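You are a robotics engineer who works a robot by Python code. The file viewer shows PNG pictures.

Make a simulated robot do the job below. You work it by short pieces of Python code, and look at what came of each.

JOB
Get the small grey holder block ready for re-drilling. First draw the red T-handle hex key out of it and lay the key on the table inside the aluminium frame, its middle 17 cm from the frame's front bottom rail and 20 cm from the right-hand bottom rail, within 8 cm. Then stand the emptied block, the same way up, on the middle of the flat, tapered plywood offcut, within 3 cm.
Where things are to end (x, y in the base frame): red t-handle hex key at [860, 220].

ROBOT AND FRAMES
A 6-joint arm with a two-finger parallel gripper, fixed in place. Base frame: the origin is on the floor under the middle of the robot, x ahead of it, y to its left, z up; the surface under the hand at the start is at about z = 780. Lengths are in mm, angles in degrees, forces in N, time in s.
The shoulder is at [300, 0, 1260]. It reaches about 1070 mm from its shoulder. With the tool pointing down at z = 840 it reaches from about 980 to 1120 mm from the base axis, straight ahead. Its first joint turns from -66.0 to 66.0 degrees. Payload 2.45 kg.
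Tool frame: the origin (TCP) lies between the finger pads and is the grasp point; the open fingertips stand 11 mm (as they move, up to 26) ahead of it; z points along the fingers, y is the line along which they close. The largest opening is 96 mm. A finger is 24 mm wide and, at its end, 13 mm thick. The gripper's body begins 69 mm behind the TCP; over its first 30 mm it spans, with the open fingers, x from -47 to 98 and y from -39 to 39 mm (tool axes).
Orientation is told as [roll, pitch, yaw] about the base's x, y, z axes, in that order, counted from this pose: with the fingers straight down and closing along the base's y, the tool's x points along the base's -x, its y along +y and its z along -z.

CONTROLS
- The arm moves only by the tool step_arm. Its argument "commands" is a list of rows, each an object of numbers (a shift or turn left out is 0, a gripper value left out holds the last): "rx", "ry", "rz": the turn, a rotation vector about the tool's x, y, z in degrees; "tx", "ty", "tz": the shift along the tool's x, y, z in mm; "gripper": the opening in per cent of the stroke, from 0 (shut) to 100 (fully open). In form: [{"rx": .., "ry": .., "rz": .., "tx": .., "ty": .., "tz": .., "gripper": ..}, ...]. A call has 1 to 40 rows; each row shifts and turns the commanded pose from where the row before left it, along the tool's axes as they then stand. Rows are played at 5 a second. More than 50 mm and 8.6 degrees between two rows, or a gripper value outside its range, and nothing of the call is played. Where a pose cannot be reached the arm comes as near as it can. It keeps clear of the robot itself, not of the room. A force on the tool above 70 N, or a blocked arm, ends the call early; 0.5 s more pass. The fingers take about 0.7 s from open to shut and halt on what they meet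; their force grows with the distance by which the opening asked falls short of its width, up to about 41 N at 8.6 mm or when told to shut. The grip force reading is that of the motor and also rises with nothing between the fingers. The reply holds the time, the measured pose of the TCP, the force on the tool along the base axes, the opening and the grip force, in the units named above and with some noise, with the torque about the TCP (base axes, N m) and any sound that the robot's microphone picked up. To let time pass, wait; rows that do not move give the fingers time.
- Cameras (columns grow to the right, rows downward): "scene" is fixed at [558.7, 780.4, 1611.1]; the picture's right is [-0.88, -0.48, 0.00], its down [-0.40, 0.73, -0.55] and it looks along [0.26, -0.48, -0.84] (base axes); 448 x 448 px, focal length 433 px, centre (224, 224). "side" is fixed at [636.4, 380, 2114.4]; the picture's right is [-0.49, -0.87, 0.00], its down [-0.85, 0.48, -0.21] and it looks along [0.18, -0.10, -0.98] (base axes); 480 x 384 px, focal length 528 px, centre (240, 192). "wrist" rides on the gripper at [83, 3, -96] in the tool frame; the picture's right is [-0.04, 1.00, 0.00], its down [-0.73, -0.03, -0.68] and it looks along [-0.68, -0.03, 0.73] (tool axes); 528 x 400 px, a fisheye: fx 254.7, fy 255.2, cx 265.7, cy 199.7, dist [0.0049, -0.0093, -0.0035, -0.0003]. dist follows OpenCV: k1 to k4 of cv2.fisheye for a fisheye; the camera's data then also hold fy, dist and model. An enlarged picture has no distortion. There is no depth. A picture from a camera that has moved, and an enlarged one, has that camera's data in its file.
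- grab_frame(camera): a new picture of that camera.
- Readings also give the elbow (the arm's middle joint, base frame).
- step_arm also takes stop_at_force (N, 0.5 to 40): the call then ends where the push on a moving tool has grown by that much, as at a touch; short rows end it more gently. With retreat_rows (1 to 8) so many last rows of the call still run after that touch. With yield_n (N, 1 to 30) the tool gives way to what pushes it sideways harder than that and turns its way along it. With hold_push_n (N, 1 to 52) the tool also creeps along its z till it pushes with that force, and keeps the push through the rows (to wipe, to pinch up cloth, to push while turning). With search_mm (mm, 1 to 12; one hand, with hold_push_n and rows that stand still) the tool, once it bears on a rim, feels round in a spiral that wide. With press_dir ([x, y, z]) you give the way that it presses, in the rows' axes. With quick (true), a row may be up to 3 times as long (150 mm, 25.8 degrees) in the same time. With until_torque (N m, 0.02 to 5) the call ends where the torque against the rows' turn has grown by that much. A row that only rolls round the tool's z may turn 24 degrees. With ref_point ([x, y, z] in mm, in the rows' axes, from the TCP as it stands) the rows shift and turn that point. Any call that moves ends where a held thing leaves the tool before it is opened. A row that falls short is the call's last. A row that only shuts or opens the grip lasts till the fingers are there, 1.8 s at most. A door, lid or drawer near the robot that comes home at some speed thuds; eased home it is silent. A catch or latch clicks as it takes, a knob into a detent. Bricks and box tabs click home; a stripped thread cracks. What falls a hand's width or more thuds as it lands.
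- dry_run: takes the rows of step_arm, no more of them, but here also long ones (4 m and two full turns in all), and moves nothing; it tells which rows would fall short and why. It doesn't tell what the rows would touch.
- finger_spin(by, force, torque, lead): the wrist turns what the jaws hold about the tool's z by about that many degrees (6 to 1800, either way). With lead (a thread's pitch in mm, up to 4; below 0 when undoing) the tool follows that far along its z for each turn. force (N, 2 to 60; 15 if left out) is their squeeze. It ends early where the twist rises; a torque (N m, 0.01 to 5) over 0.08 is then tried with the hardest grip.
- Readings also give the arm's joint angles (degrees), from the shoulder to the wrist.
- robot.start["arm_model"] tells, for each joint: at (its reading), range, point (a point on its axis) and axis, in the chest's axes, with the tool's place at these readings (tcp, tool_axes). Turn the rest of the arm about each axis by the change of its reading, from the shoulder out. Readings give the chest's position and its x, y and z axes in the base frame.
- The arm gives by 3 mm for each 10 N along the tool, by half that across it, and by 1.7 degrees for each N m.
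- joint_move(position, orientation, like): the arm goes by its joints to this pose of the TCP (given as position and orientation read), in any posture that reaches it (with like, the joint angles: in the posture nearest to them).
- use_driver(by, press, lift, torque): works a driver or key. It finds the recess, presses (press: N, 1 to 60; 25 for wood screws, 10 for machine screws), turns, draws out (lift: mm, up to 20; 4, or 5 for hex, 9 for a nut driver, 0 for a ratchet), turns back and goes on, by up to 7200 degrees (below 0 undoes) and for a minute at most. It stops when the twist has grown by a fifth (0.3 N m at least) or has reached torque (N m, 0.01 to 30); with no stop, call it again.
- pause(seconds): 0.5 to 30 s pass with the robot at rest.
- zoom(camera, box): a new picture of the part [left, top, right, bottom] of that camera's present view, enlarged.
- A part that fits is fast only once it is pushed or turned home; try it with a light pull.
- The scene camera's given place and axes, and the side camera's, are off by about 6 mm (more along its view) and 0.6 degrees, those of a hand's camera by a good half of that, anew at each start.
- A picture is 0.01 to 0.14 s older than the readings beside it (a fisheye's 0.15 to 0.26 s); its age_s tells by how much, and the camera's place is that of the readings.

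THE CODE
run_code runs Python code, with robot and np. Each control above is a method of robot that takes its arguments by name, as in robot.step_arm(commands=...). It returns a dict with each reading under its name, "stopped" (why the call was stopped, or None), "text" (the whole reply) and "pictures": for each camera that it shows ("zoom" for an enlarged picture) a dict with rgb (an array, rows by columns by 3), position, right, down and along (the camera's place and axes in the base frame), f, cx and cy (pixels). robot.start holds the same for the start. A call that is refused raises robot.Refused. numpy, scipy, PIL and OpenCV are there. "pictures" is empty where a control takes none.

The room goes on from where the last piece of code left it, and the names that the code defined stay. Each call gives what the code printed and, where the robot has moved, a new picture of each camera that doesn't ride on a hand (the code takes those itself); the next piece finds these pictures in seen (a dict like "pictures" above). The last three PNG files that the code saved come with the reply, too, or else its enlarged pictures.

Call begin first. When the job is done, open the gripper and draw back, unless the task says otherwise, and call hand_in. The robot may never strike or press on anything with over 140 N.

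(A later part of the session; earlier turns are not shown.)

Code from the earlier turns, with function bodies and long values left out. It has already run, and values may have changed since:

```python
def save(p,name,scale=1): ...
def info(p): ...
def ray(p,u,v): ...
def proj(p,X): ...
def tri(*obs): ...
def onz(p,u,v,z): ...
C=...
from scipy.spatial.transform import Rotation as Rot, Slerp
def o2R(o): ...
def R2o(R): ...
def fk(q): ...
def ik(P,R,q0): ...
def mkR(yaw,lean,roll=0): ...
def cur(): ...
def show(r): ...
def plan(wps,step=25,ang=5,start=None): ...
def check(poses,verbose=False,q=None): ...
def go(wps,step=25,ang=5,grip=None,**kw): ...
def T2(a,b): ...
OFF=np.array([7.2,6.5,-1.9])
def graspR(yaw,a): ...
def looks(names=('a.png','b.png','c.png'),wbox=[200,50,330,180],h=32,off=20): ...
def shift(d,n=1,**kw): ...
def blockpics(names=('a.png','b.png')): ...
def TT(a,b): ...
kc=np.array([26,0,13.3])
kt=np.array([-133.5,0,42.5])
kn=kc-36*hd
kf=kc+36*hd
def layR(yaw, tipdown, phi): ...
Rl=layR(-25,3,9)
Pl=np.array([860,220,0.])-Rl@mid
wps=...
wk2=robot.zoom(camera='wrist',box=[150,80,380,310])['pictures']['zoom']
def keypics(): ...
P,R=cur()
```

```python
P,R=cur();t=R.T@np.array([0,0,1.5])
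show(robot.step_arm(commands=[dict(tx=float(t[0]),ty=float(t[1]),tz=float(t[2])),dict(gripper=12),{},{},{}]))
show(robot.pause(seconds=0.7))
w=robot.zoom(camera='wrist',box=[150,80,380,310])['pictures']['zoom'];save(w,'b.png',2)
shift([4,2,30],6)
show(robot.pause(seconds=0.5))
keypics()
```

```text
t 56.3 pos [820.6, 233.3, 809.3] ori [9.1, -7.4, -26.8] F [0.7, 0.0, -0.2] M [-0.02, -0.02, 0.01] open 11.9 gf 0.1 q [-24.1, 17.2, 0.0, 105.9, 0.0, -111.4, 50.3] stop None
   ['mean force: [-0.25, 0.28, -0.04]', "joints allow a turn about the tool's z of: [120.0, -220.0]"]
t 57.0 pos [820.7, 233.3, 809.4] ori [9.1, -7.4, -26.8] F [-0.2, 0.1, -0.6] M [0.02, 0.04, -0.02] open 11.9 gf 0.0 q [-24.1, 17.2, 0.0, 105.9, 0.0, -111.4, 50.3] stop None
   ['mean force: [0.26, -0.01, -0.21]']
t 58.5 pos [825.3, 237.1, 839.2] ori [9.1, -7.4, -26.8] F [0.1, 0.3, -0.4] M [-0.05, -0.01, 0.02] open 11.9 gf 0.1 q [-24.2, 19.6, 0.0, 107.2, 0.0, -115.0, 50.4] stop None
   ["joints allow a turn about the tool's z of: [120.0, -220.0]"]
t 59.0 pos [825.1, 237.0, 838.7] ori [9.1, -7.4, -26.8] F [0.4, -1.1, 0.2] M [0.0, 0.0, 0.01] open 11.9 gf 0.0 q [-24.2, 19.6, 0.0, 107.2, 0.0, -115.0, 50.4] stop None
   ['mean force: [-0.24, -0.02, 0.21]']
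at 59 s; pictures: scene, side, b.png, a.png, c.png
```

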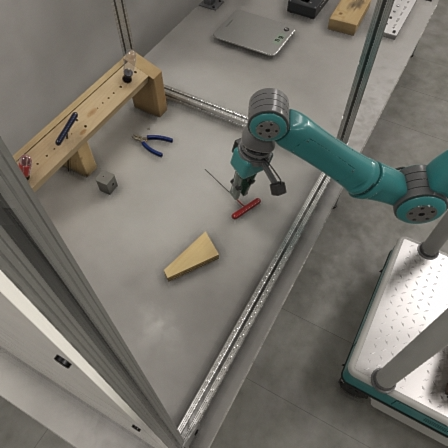

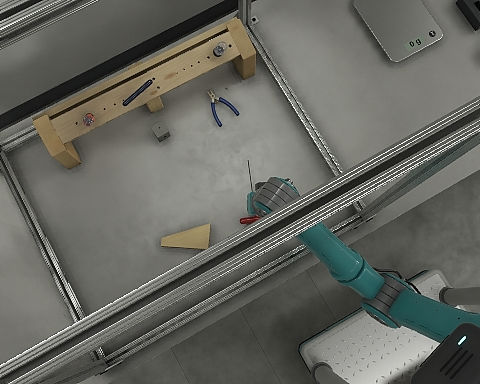

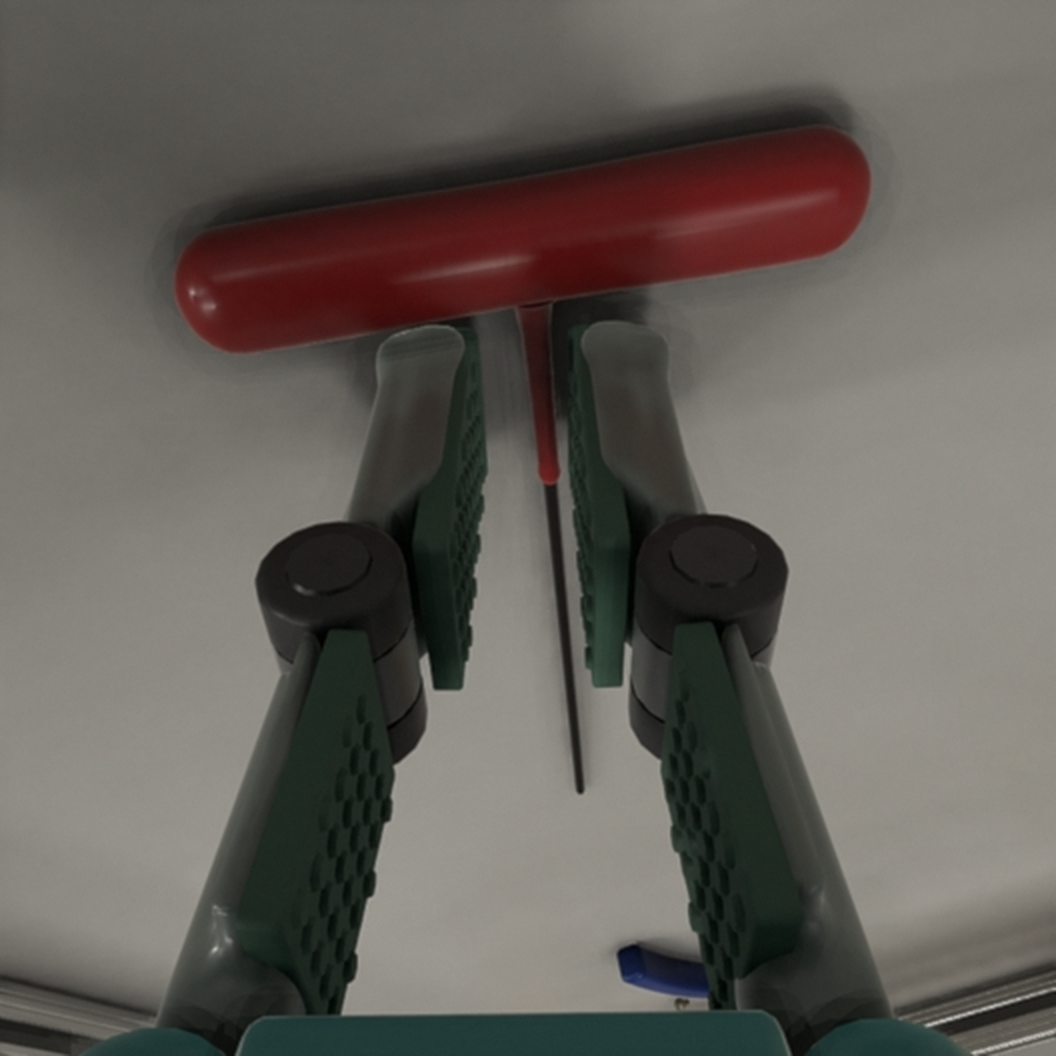

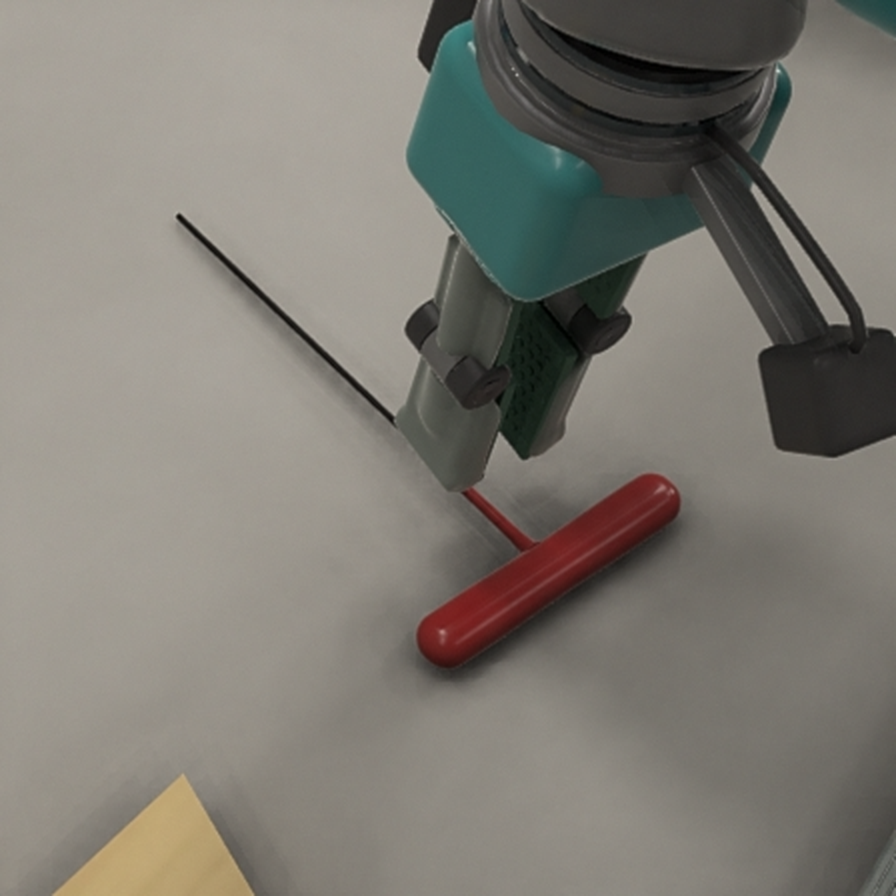

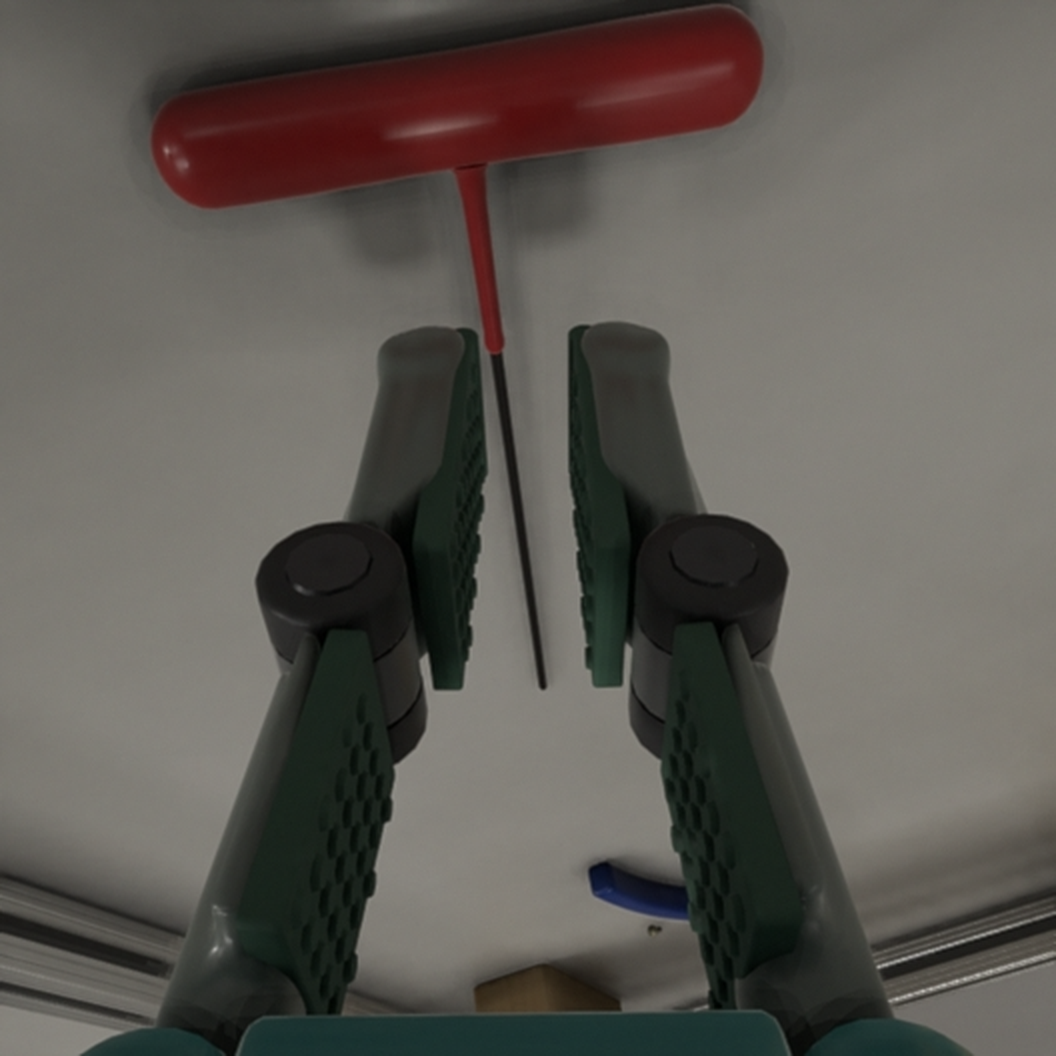

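```python
Rb=mkR(4.5,30,0);Pb=np.array([1124.5,349.2,812.])
P,R=cur()
wps=[(P+[40,20,55],mkR(-10,22,0)),(Pb-Rb[:,2]*75+[-25,0,0],Rb),(Pb-Rb[:,2]*65,Rb)]
go(wps,20,4,grip=65)
show(robot.pause(seconds=0.5))
wz=robot.zoom(camera='wrist',box=[165,70,365,270])['pictures']['zoom'];save(wz,'c.png',2)
a1=robot.zoom(camera='scene',box=[65,115,165,215])['pictures']['zoom'];save(a1,'a.png',2)
for X in [(1111,364.4,818),(1113.2,332,818),(1111,364.4,778.5),(1113.2,332,778.5),(1132,349,818)]: print(proj(wz,X)*2)
```

```text
check {'err': 0.0, 'q1': -25.2, 'railz': 937.9, 'camz': 879.0, 'dq': 5.0} q_end [-26.35  50.04   0.    53.71 -11.06 -75.82  21.9 ] rows 19
t 63.2 pos [1091.7, 346.1, 868.4] ori [-0.2, -29.6, 4.7] F [0.3, 1.0, 0.0] M [-0.02, 0.01, 0.01] open 62.5 gf 0.1 q [-26.4, 50.0, 0.0, 54.3, -11.0, -76.6, 21.7] stop None
   ["joints allow a turn about the tool's z of: [150.0, -190.0]"]
t 63.7 pos [1091.3, 345.8, 868.6] ori [-0.1, -29.8, 4.6] F [-0.3, 0.6, 0.4] M [0.03, 0.01, -0.01] open 62.7 gf 0.2 q [-26.4, 49.8, 0.0, 54.6, -11.0, -76.6, 21.7] stop None
   ['mean force: [0.09, 0.17, 0.07]']
[642.56 365.39]
[412.18 371.66]
[630.39 138.69]
[415.74 145.16]
[526.84 441.03]
at 64 s; pictures: scene, side, c.png, a.png
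```

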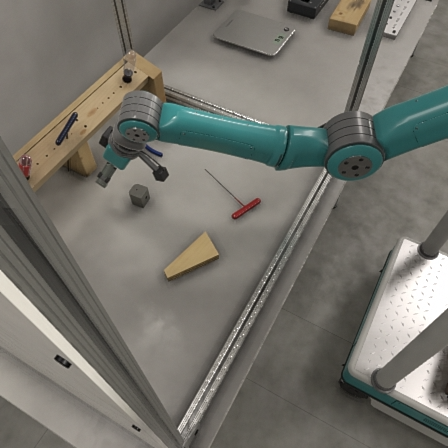

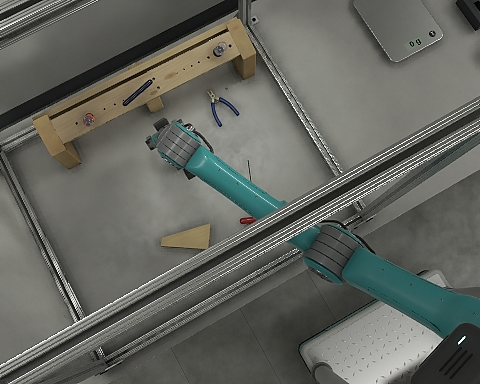

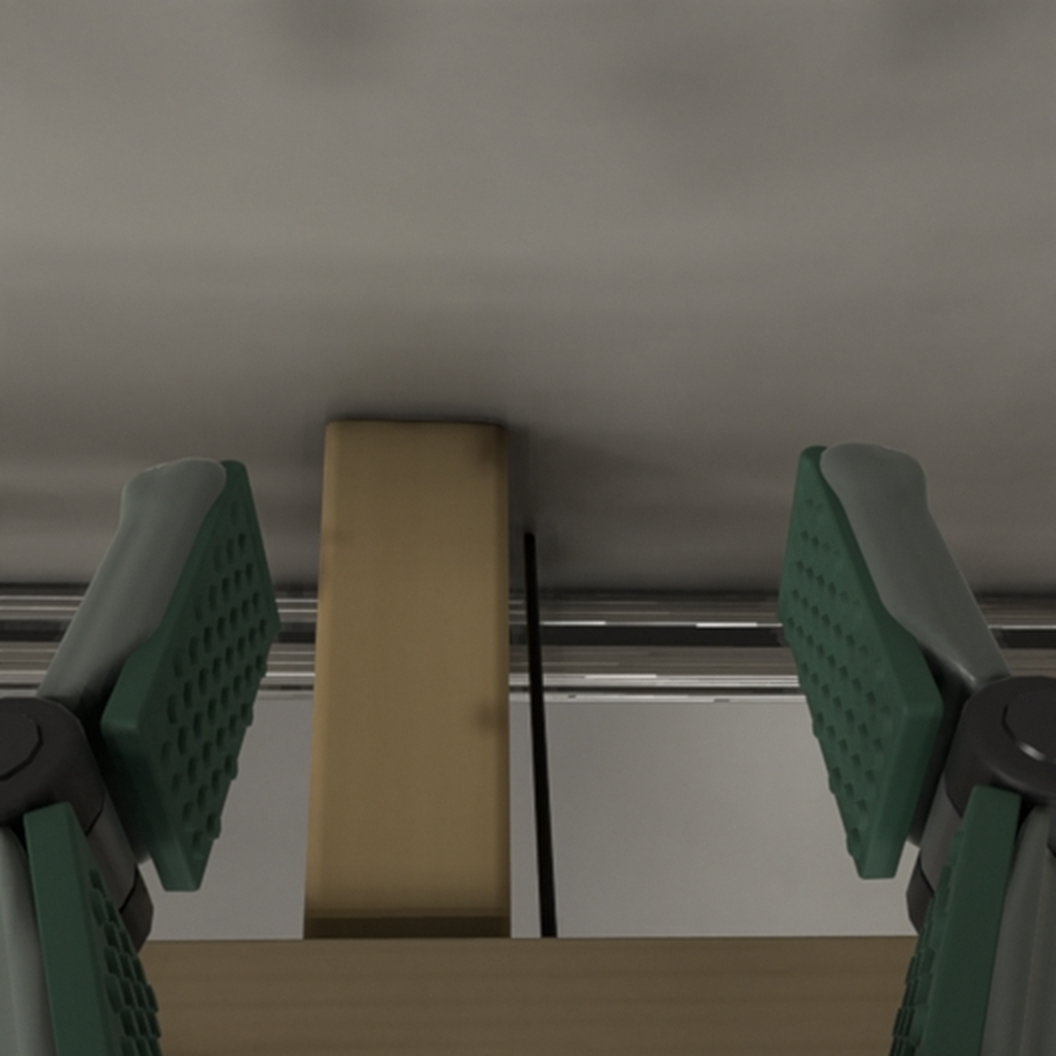

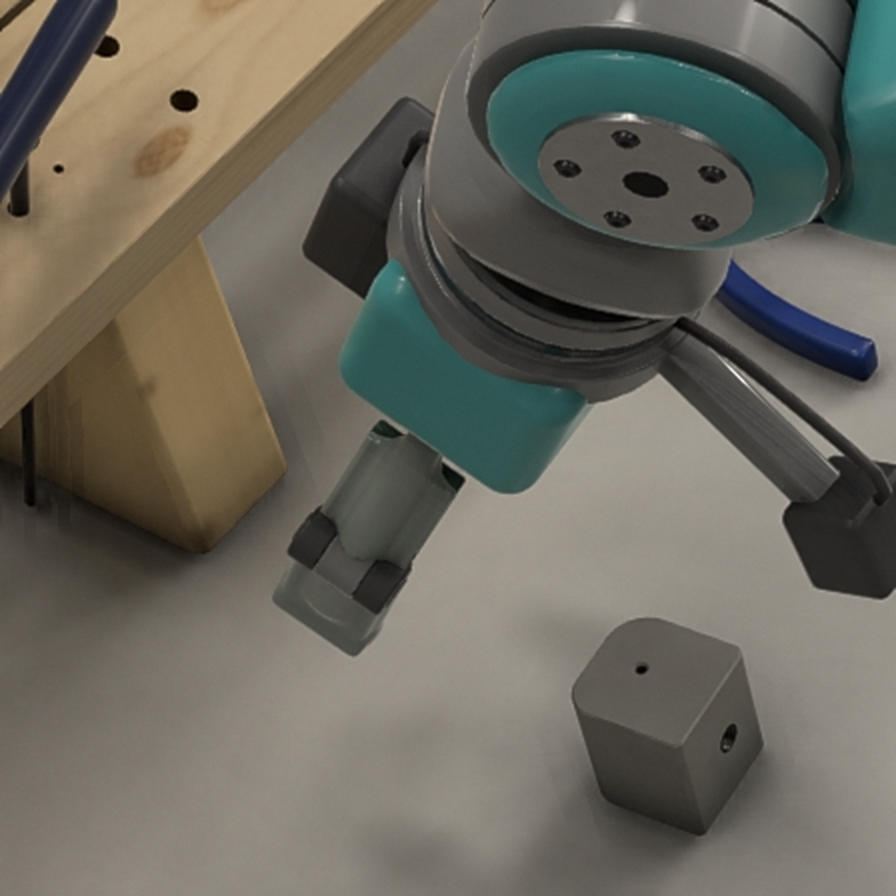

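```python
print('hole',onz(a1,642/2,669/2,817.6)+OFF,'FL',onz(a1,680/2,746/2,817.6)+OFF,'FR',onz(a1,739/2,648/2,817.6)+OFF)
wf=robot.grab_frame(camera='wrist')['pictures']['wrist'];save(wf,'c.png',2)
show(robot.pause(seconds=2))
a2=robot.zoom(camera='scene',box=[65,115,165,215])['pictures']['zoom'];save(a2,'a.png',2)
print(np.abs(a2['rgb'].astype(int)-a1['rgb'])[290:430,270:400].mean())
```

```text
hole [1040.4  343.8  815.7] FL [1017.6  359.5  815.7] FR [1022.4  326.1  815.7]
t 65.7 pos [1091.3, 345.9, 868.6] ori [-0.1, -29.8, 4.6] F [0.8, 0.6, -0.6] M [-0.01, 0.04, -0.03] open 62.7 gf 0.0 q [-26.4, 49.8, 0.0, 54.6, -11.0, -76.6, 21.7] stop None
   ['mean force: [0.08, -0.05, -0.21]']
0.8964468864468864
at 66 s; pictures: scene, side, c.png, a.png
```

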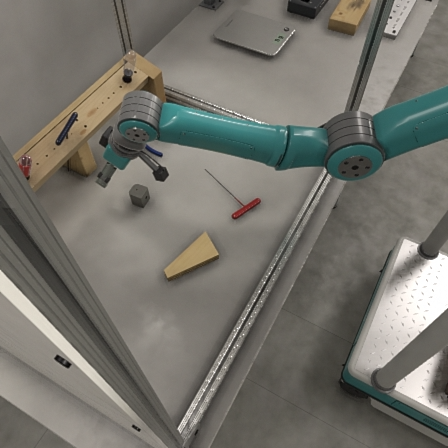

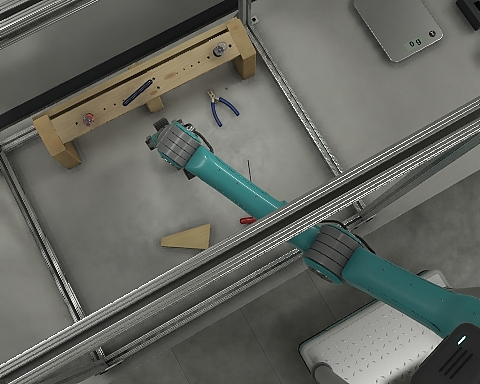

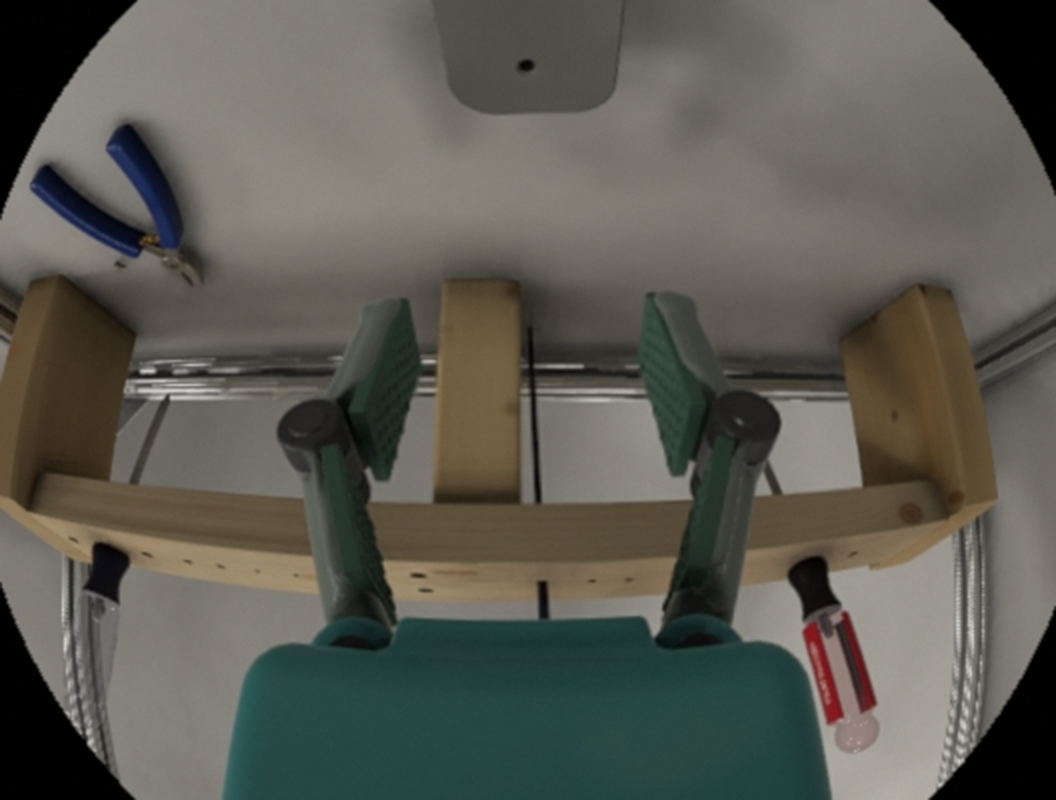

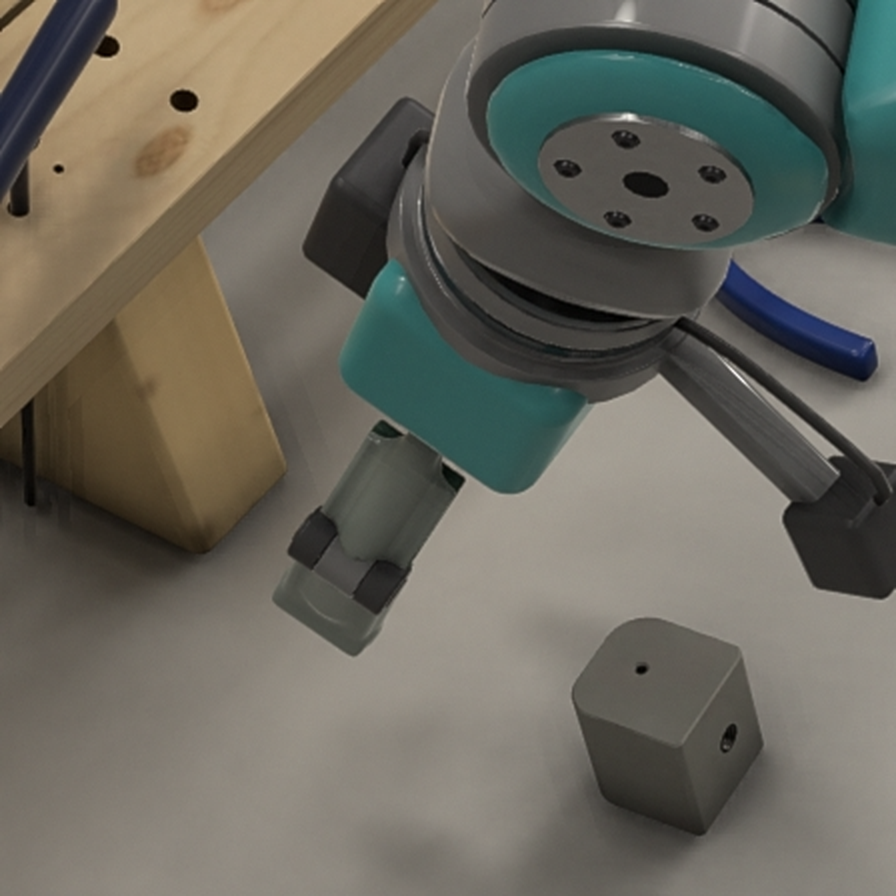

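```python
print(onz(wf,526/2,66/2,818))
Rb=mkR(7,20,0);Pb=np.array([1034.5,343.3,812.])
P,R=cur()
go([(P+[-12,0,20],R),(Pb-Rb[:,2]*70,Rb)],15,4)
show(robot.pause(seconds=0.5))
wz=robot.zoom(camera='wrist',box=[165,40,365,240])['pictures']['zoom'];save(wz,'c.png',2)
a1=robot.zoom(camera='scene',box=[95,130,195,230])['pictures']['zoom'];save(a1,'a.png',2)
for X in [(1017.6,359.5,818),(1022.4,326.1,818),(1017.6,359.5,778.5),(1022.4,326.1,778.5),(1040.4,343.8,818)]: print(proj(wz,X)*2)
```

```text
[1036.3  344.2  818. ]
check {'err': 0.0, 'q1': -26.5, 'railz': 950.1, 'camz': 889.7, 'dq': 3.0} q_end [-27.5   43.79   0.    69.48  -6.9  -94.41  18.83] rows 7
t 67.5 pos [1012.3, 340.0, 877.2] ori [0.2, -20.3, 7.2] F [-0.4, 0.1, -0.2] M [0.0, 0.01, -0.01] open 62.7 gf 0.1 q [-27.5, 43.5, 0.0, 70.4, -6.8, -94.5, 18.7] stop None
   ["joints allow a turn about the tool's z of: [150.0, -190.0]"]
t 68.0 pos [1012.6, 339.8, 877.2] ori [0.2, -20.2, 7.1] F [0.3, -0.6, 0.3] M [0.02, -0.02, -0.02] open 62.4 gf 0.1 q [-27.5, 43.6, 0.0, 70.2, -6.8, -94.5, 18.7] stop None
   ['mean force: [0.04, -0.3, 0.24]']
[651.14 497.26]
[424.91 509.66]
[634.85 320.13]
[431.27 332.66]
[532.24 595.37]
at 68 s; pictures: scene, side, c.png, a.png
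```

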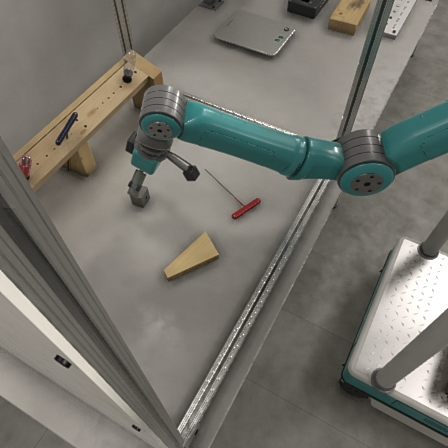

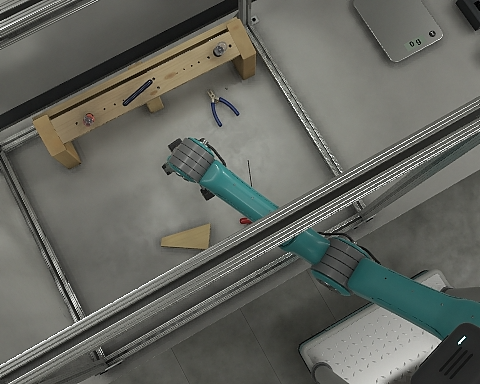

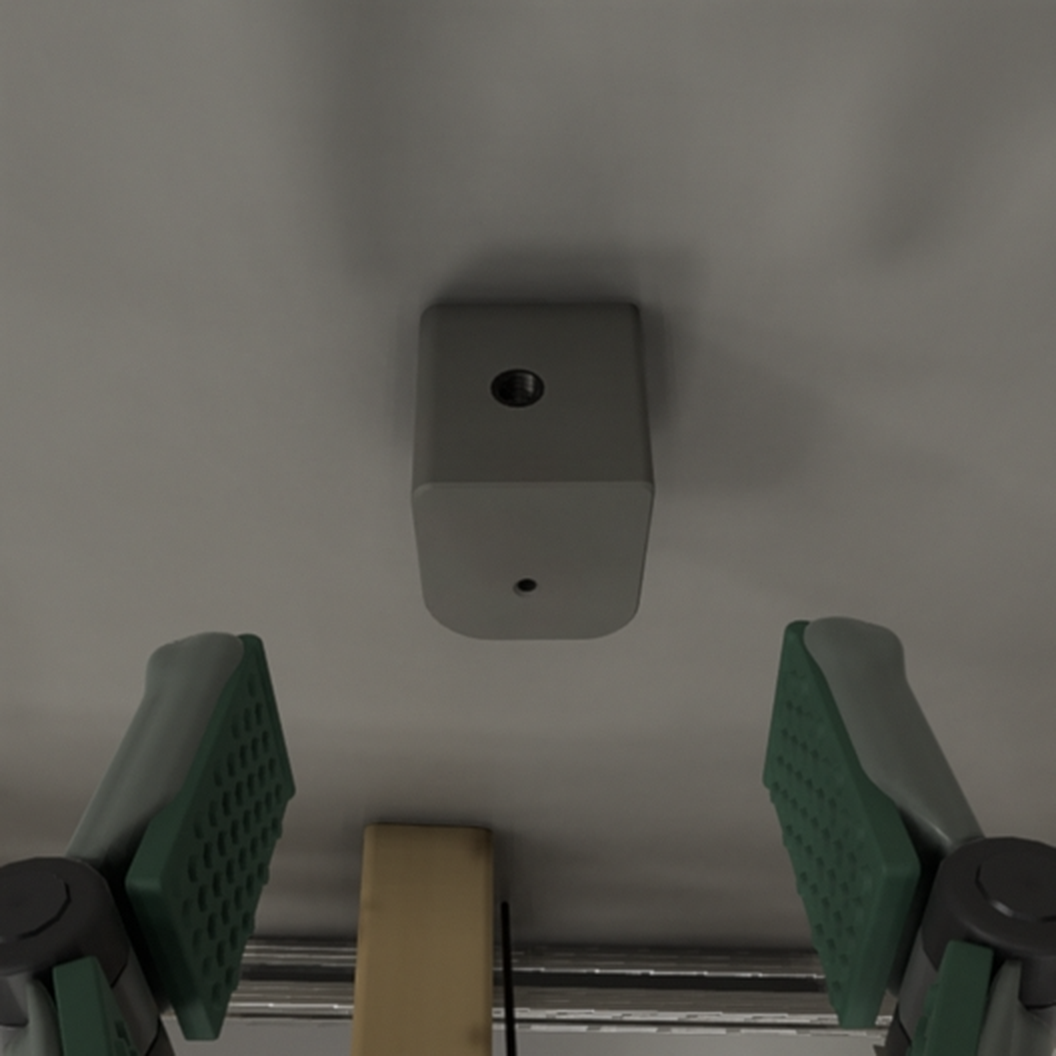

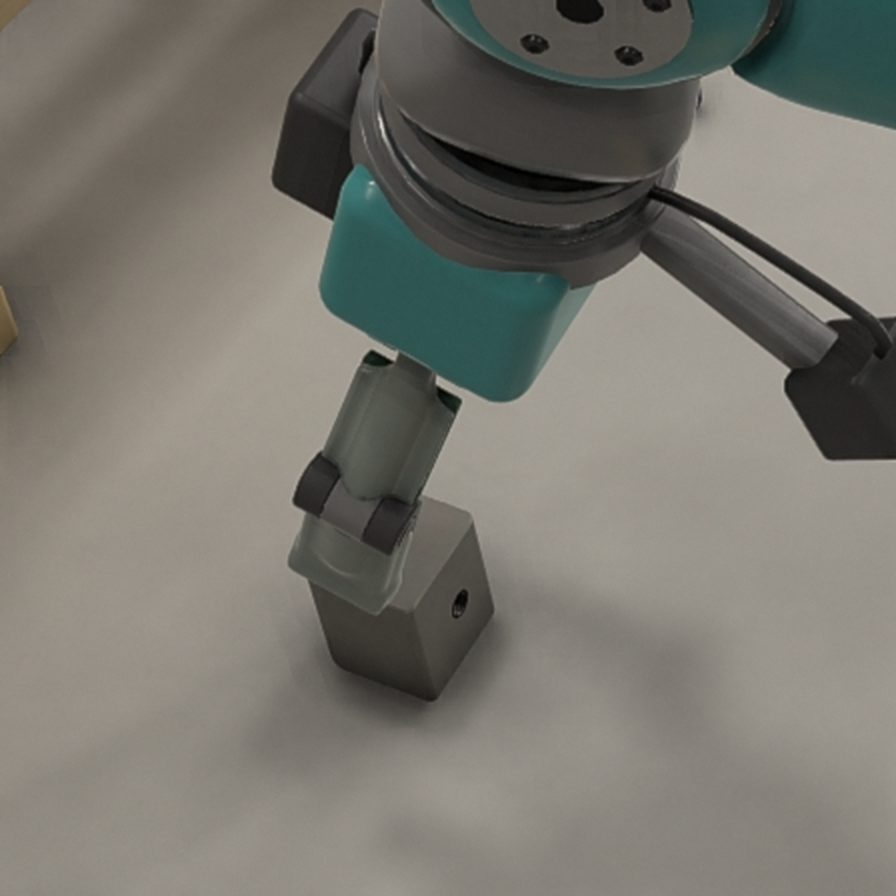

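```python
pts={k:onz(wz,u_/2,v_/2,818) for k,(u_,v_) in dict(fr=(430,483),fl=(645,482),r1=(412,500),r2=(423,598),l1=(654,495),l2=(640,600),b1=(480,638),b2=(590,638),hole=(526,586)).items()}
for k,v in pts.items(): print(k,v)
ang=lambda a,b:np.degrees(np.arctan2(*(pts[b]-pts[a])[[1,0]]))
print(ang('r1','r2'),ang('l1','l2'),ang('fr','fl')-90,ang('b1','b2')-90)
yawb=np.mean([ang('r1','r2'),ang('l1','l2')]);ex=np.array([np.cos(np.radians(yawb)),np.sin(np.radians(yawb)),0]);ey=np.array([-ex[1],ex[0],0])
cx=np.mean([pts[k]@ex for k in ('fr','fl','b1','b2')]);cy=np.mean([pts[k]@ey for k in ('r1','r2','l1','l2')])
Bc=cx*ex+cy*ey;print(yawb,Bc,'size',(pts['b1']-pts['fr'])@ex,(pts['l1']-pts['r1'])@ey)
Rb=mkR(yawb,20,0);Pb=Bc-ex*4+[0,0,812]
go([(Pb-Rb[:,2]*50,Rb)],10,3)
go([(Pb,Rb)],5,3,stop_at_force=5)
show(robot.pause(seconds=0.5))
wz=robot.zoom(camera='wrist',box=[165,80,365,280])['pictures']['zoom'];save(wz,'c.png',2)
a1=robot.zoom(camera='scene',box=[95,130,195,230])['pictures']['zoom'];save(a1,'a.png',2)
```

```text
fr [1017.1  326.8  818. ]
fl [1014.7  358.1  818. ]
r1 [1020.6  324.2  818. ]
r2 [1042.3  325.8  818. ]
l1 [1017.1  359.8  818. ]
l2 [1040.4  361.9  818. ]
b1 [1052.1  335.7  818. ]
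b2 [1050.8  354.9  818. ]
hole [1038.2  342.6  818. ]
4.216942829168653 5.150082338019723 4.384706875060715 3.873489724344452
4.683512583594188 [1033.73  343.22    0.  ] size 35.60983259258639 35.76690989599035
check {'err': 0.0, 'q1': -27.5, 'railz': 946.8, 'camz': 890.3, 'dq': 1.9} q_end [-27.73  43.5    0.    67.21  -7.7  -92.17  21.5 ] rows 2
t 68.8 pos [1011.0, 341.8, 858.7] ori [0.0, -19.7, 4.7] F [-0.6, 0.2, 0.3] M [0.01, 0.0, 0.0] open 62.4 gf 0.0 q [-27.9, 43.5, 0.0, 67.8, -7.7, -92.9, 21.5] stop None
   ["joints allow a turn about the tool's z of: [150.0, -190.0]"]
check {'err': 0.0, 'q1': -27.2, 'railz': 943.5, 'camz': 843.3, 'dq': 1.2} q_end [-27.21  44.58   0.    58.27  -7.56 -84.32  22.05] rows 11
t 71.4 pos [1031.3, 343.5, 812.2] ori [-0.4, -20.0, 4.9] F [-0.2, -0.1, 0.4] M [-0.04, -0.01, 0.01] open 62.4 gf 0.0 q [-27.4, 44.7, 0.0, 58.6, -7.9, -84.7, 22.0] stop None
   ["joints allow a turn about the tool's z of: [150.0, -190.0]"]
t 71.9 pos [1031.2, 343.5, 812.2] ori [-0.4, -20.0, 4.9] F [0.0, -1.0, -0.7] M [0.02, 0.02, 0.02] open 62.4 gf 0.1 q [-27.4, 44.6, 0.0, 58.7, -7.9, -84.7, 22.0] stop None
   ['mean force: [0.05, -0.06, -0.03]']
at 72 s; pictures: scene, side, c.png, a.png
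```

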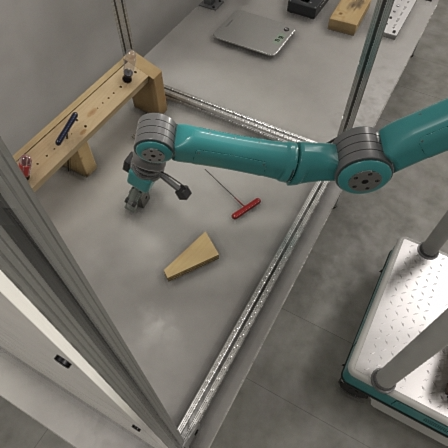

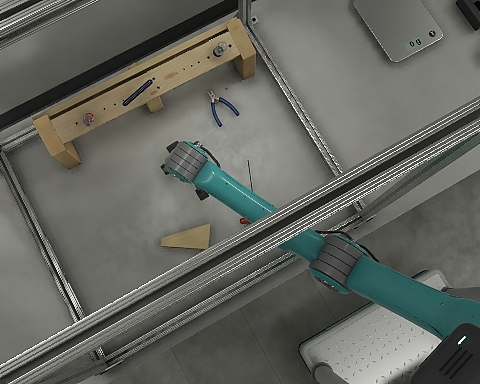

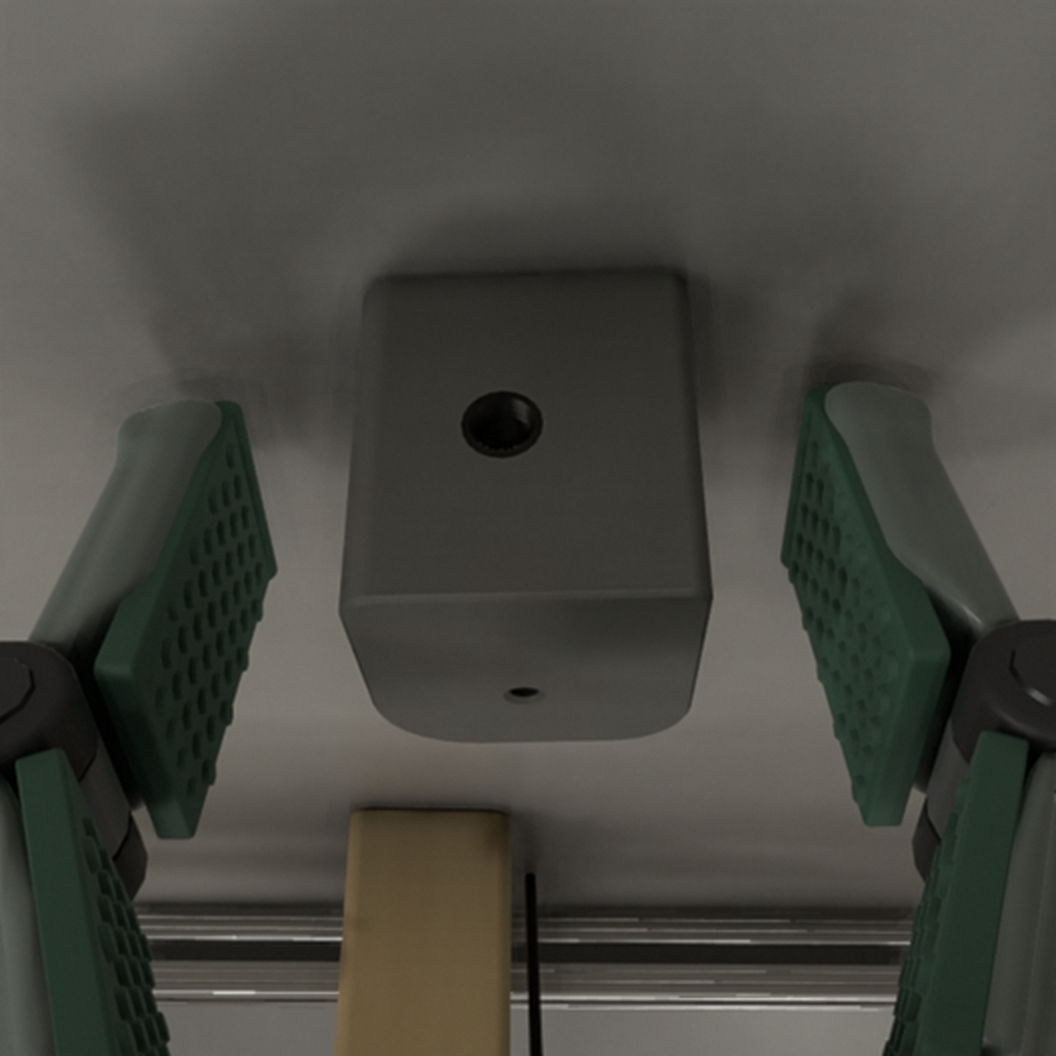

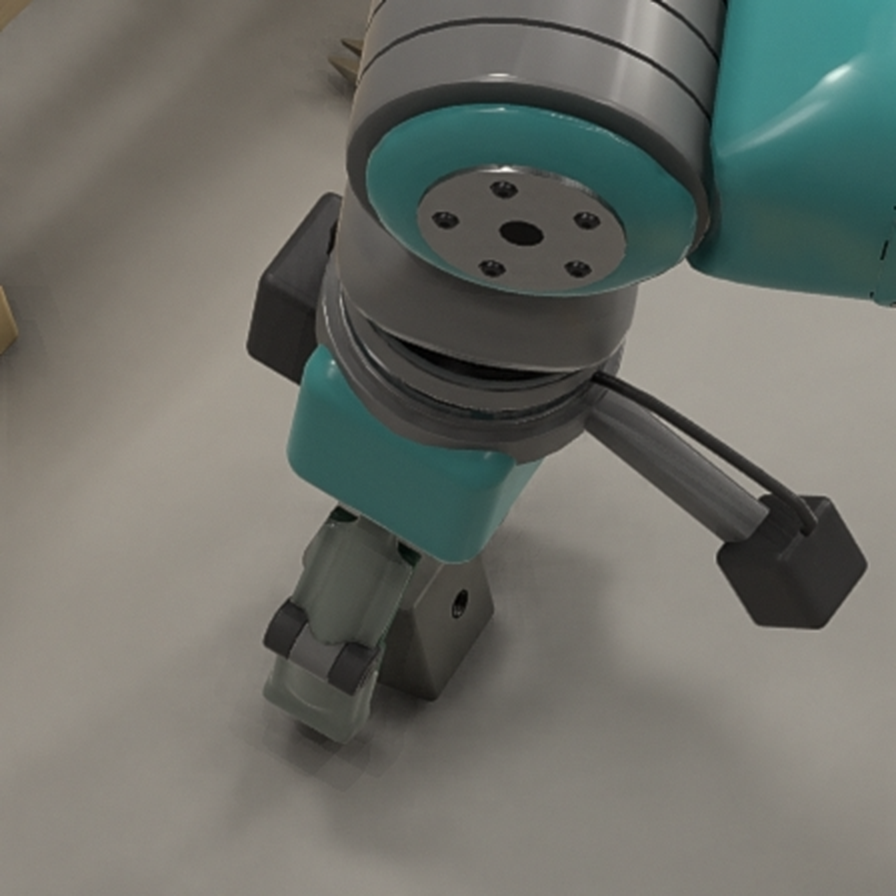

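```python
shift([-2,0,1],1)
show(robot.step_arm(commands=[dict(gripper=45),{}]))
show(robot.step_arm(commands=[dict(gripper=0),{},{},{}]))
r=show(robot.pause(seconds=0.7))
Pg,Rg2=cur()
if r['grip_force']>20 and 28<r['opening']<40:
    shift([0,0,65],10)
    show(robot.pause(seconds=1))
wz=robot.zoom(camera='wrist',box=[165,80,365,280])['pictures']['zoom'];save(wz,'c.png',2)
a1=robot.zoom(camera='scene',box=[95,130,195,230])['pictures']['zoom'];save(a1,'a.png',2)
z3b=robot.zoom(camera='scene',box=[150,210,240,300])['pictures']['zoom'];save(z3b,'b.png')
```

```text
t 72.5 pos [1028.8, 345.0, 812.0] ori [-0.4, -20.0, 4.9] F [0.4, 0.3, -0.1] M [-0.01, -0.03, -0.02] open 63.0 gf 0.1 q [-27.5, 44.3, 0.0, 59.3, -7.9, -85.1, 22.1] stop None
   ["joints allow a turn about the tool's z of: [150.0, -190.0]"]
t 73.5 pos [1029.1, 344.8, 812.5] ori [-0.3, -20.0, 5.0] F [-0.5, 0.0, -0.6] M [-0.04, -0.01, -0.02] open 43.5 gf 0.1 q [-27.5, 44.4, 0.0, 59.2, -7.9, -85.2, 22.1] stop None
   ['mean force: [-0.17, 0.0, 0.14]', "joints allow a turn about the tool's z of: [150.0, -190.0]"]
t 74.9 pos [1029.0, 345.0, 812.3] ori [-0.2, -20.3, 4.8] F [0.6, -0.4, 1.3] M [0.05, 0.01, 0.01] open 35.2 gf 40.8 q [-27.5, 44.3, 0.0, 59.4, -7.9, -85.0, 22.1] stop None
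   ['mean force: [-0.06, 0.0, 0.13]', "joints allow a turn about the tool's z of: [150.0, -190.0]"]
t 75.6 pos [1029.0, 345.0, 812.3] ori [-0.2, -20.2, 4.8] F [-0.4, 0.1, 0.0] M [0.03, 0.01, 0.04] open 35.2 gf 40.8 q [-27.5, 44.3, 0.0, 59.4, -7.9, -85.0, 22.1] stop None
   ['mean force: [0.02, 0.02, -0.29]']
t 78.0 pos [1029.1, 345.7, 878.6] ori [-0.2, -20.3, 4.8] F [-0.1, 0.5, -0.9] M [0.01, -0.01, -0.03] open 35.2 gf 41.2 q [-27.5, 46.4, 0.0, 65.0, -7.9, -92.7, 21.0] stop None
   ["joints allow a turn about the tool's z of: [150.0, -190.0]"]
t 79.0 pos [1029.0, 345.7, 878.3] ori [-0.2, -20.2, 4.8] F [-0.1, 0.6, -1.1] M [-0.03, 0.01, 0.01] open 35.2 gf 40.8 q [-27.5, 46.4, 0.0, 65.0, -7.9, -92.7, 21.0] stop None
   ['mean force: [0.01, -0.09, -1.19]']
at 79 s; pictures: scene, side, c.png, a.png, b.png
```

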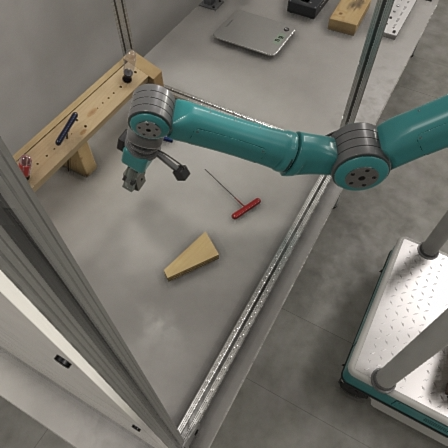

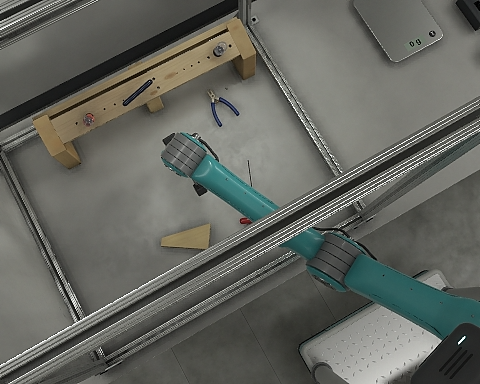

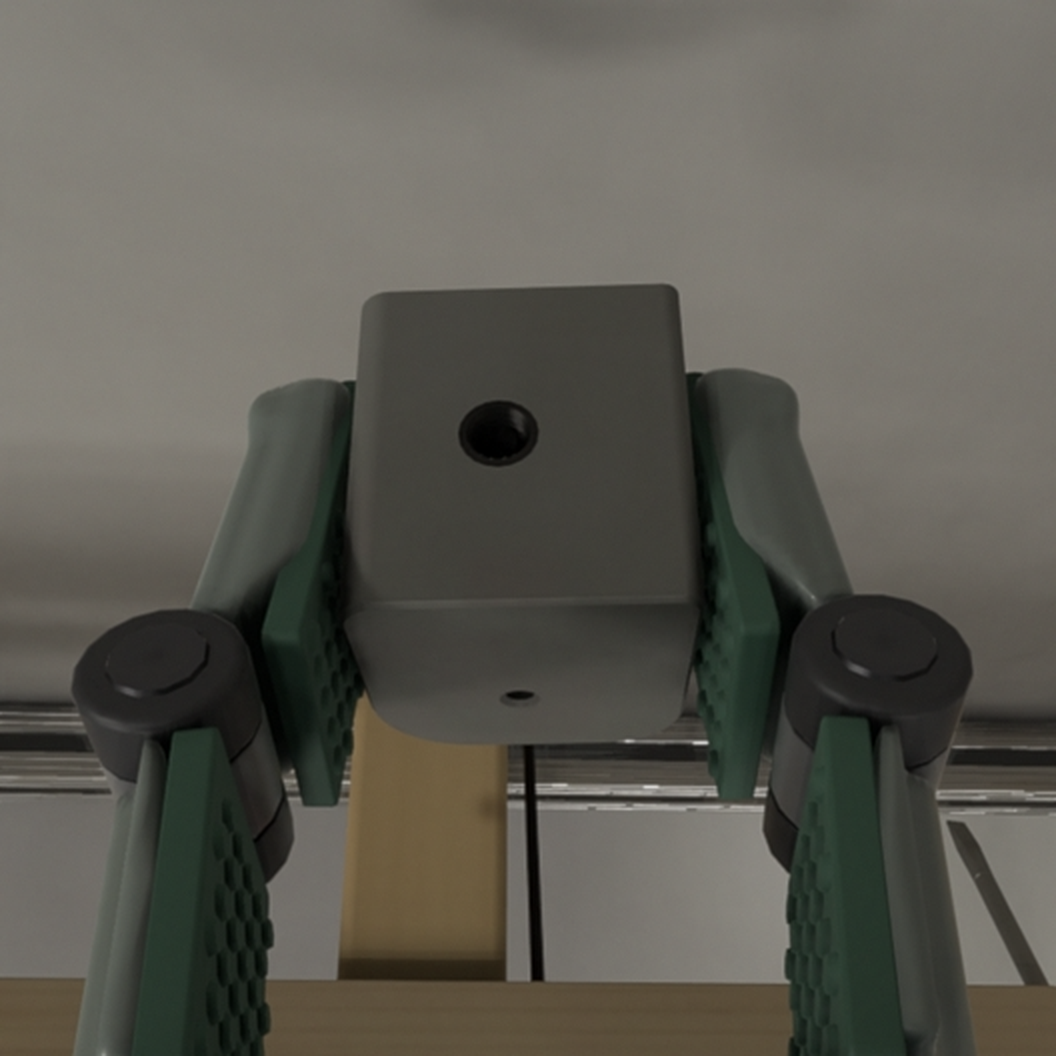

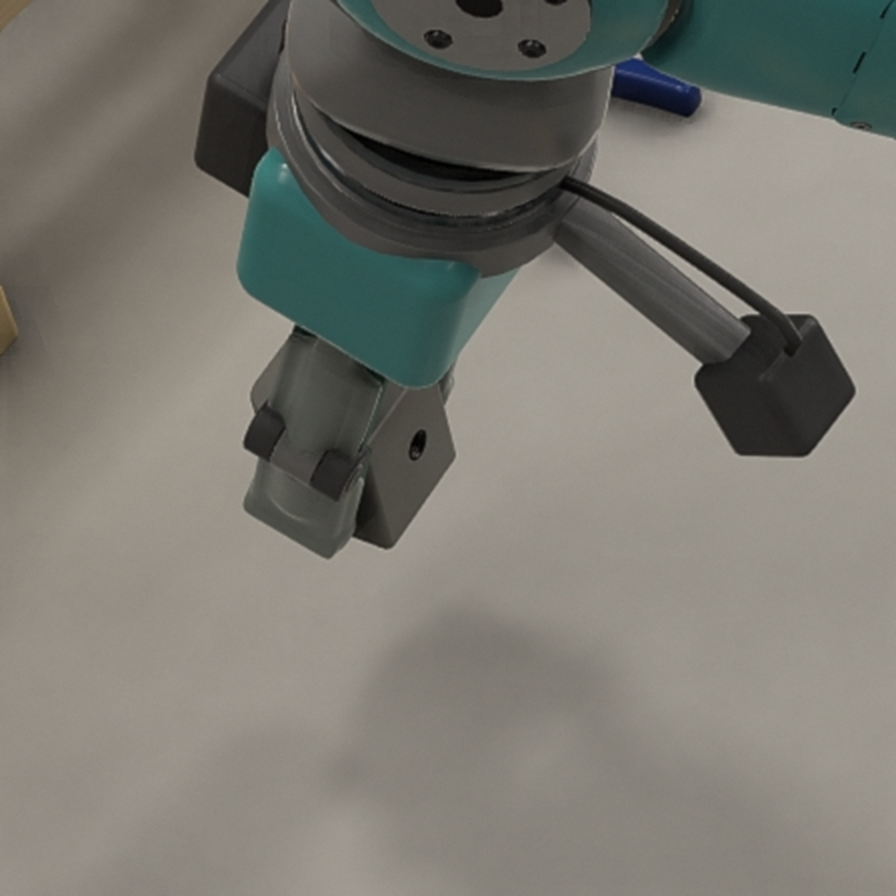

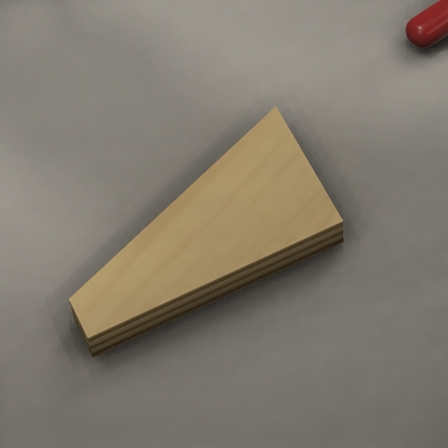

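```python
bt=Rg2.T@(np.array([1034.2,345.3,778.5])-Pg);print('block base centre in tool',bt)
Rp=Rot.from_euler('z',-22,degrees=True).as_matrix()@Rg2
Tg=np.array([840,414.5,792])+OFF;Tg[2]=792
Pp=Tg-Rp@bt;print(Pp)
wps=[(Pp+[0,0,52],Rp)]
rows,poses=plan(wps+[(Pp,Rp)],20,4);check(poses,True)
go(wps,15,3)
show(robot.pause(seconds=0.5))
wf=robot.grab_frame(camera='wrist')['pictures']['wrist'];save(wf,'c.png',2)
for c_ in C: print(proj(wf,c_[0]+OFF)*2)
a1=robot.zoom(camera='scene',box=[140,190,250,300])['pictures']['zoom'];save(a1,'a.png',2)
```

```text
block base centre in tool [ 6.78 -0.02 33.52]
[842.27 422.67 825.8 ]
[1012.02  352.7   878.25] [-28.8   45.09   0.    67.05  -8.91 -93.87  24.  ] 0.0 956 909
[995.05 359.69 878.21] [-30.14  43.62   0.    69.83  -9.96 -95.67  26.83] 0.0 954 909
[978.07 366.69 878.16] [-31.5   42.26   0.    72.37 -11.01 -97.4   29.66] 0.0 954 909
[961.1  373.69 878.12] [-32.91  41.02   0.    74.7  -12.06 -99.07  32.49] 0.0 954 909
[944.12 380.69 878.07] [ -34.34   39.87    0.     76.82  -13.09 -100.7    35.32] 0.0 956 909
[927.15 387.68 878.03] [ -35.8    38.81    0.     78.77  -14.1  -102.29   38.17] 0.0 960 909
[910.17 394.68 877.98] [ -37.29   37.85    0.     80.54  -15.09 -103.84   41.02] 0.0 964 909
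[893.19 401.68 877.94] [ -38.81   36.96    0.     82.16  -16.06 -105.37   43.89] 0.0 969 909
[876.22 408.68 877.89] [ -40.36   36.15    0.     83.62  -17.   -106.88   46.77] 0.0 976 909
[859.24 415.67 877.85] [ -41.92   35.42    0.     84.94  -17.91 -108.37   49.68] 0.0 983 909
[842.27 422.67 877.8 ] [ -43.51   34.76    0.     86.12  -18.78 -109.83   52.61] 0.0 991 909
[842.27 422.67 860.47] [ -43.51   33.82    0.     85.05  -18.56 -107.93   53.28] 0.0 981 891
[842.27 422.67 843.13] [ -43.51   32.96    0.     83.88  -18.36 -106.     53.96] 0.0 971 874
[842.27 422.67 825.8 ] [ -43.51   32.16    0.     82.6   -18.19 -104.03   54.63] 0.0 961 857
check {'err': 0.0, 'q1': -28.8, 'railz': 953.5, 'camz': 856.6, 'dq': 3.0} q_end [ -43.51   32.16    0.     82.6   -18.19 -104.03   54.63] rows 14
check {'err': 0.0, 'q1': -28.5, 'railz': 953.6, 'camz': 908.6, 'dq': 2.4} q_end [ -43.51   34.76    0.     86.12  -18.78 -109.83   52.61] rows 14
t 82.1 pos [841.4, 420.6, 877.4] ori [-0.2, -20.4, -16.9] F [0.3, 0.4, -1.9] M [-0.02, 0.05, 0.0] open 35.2 gf 40.5 q [-43.7, 34.4, 0.0, 87.1, -19.1, -110.2, 52.2] stop None
   ["joints allow a turn about the tool's z of: [120.0, -220.0]"]
t 82.6 pos [841.7, 420.4, 877.3] ori [-0.1, -20.4, -16.8] F [1.4, -1.0, -0.7] M [0.0, 0.02, 0.0] open 35.2 gf 41.1 q [-43.6, 34.4, 0.0, 87.1, -19.0, -110.2, 52.1] stop None
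   ['mean force: [0.16, 0.31, -1.06]']
[382.55 238.55]
[391.5   99.75]
[723.79 170.88]
[700.48 209.69]
at 83 s; pictures: scene, side, c.png, a.png
```

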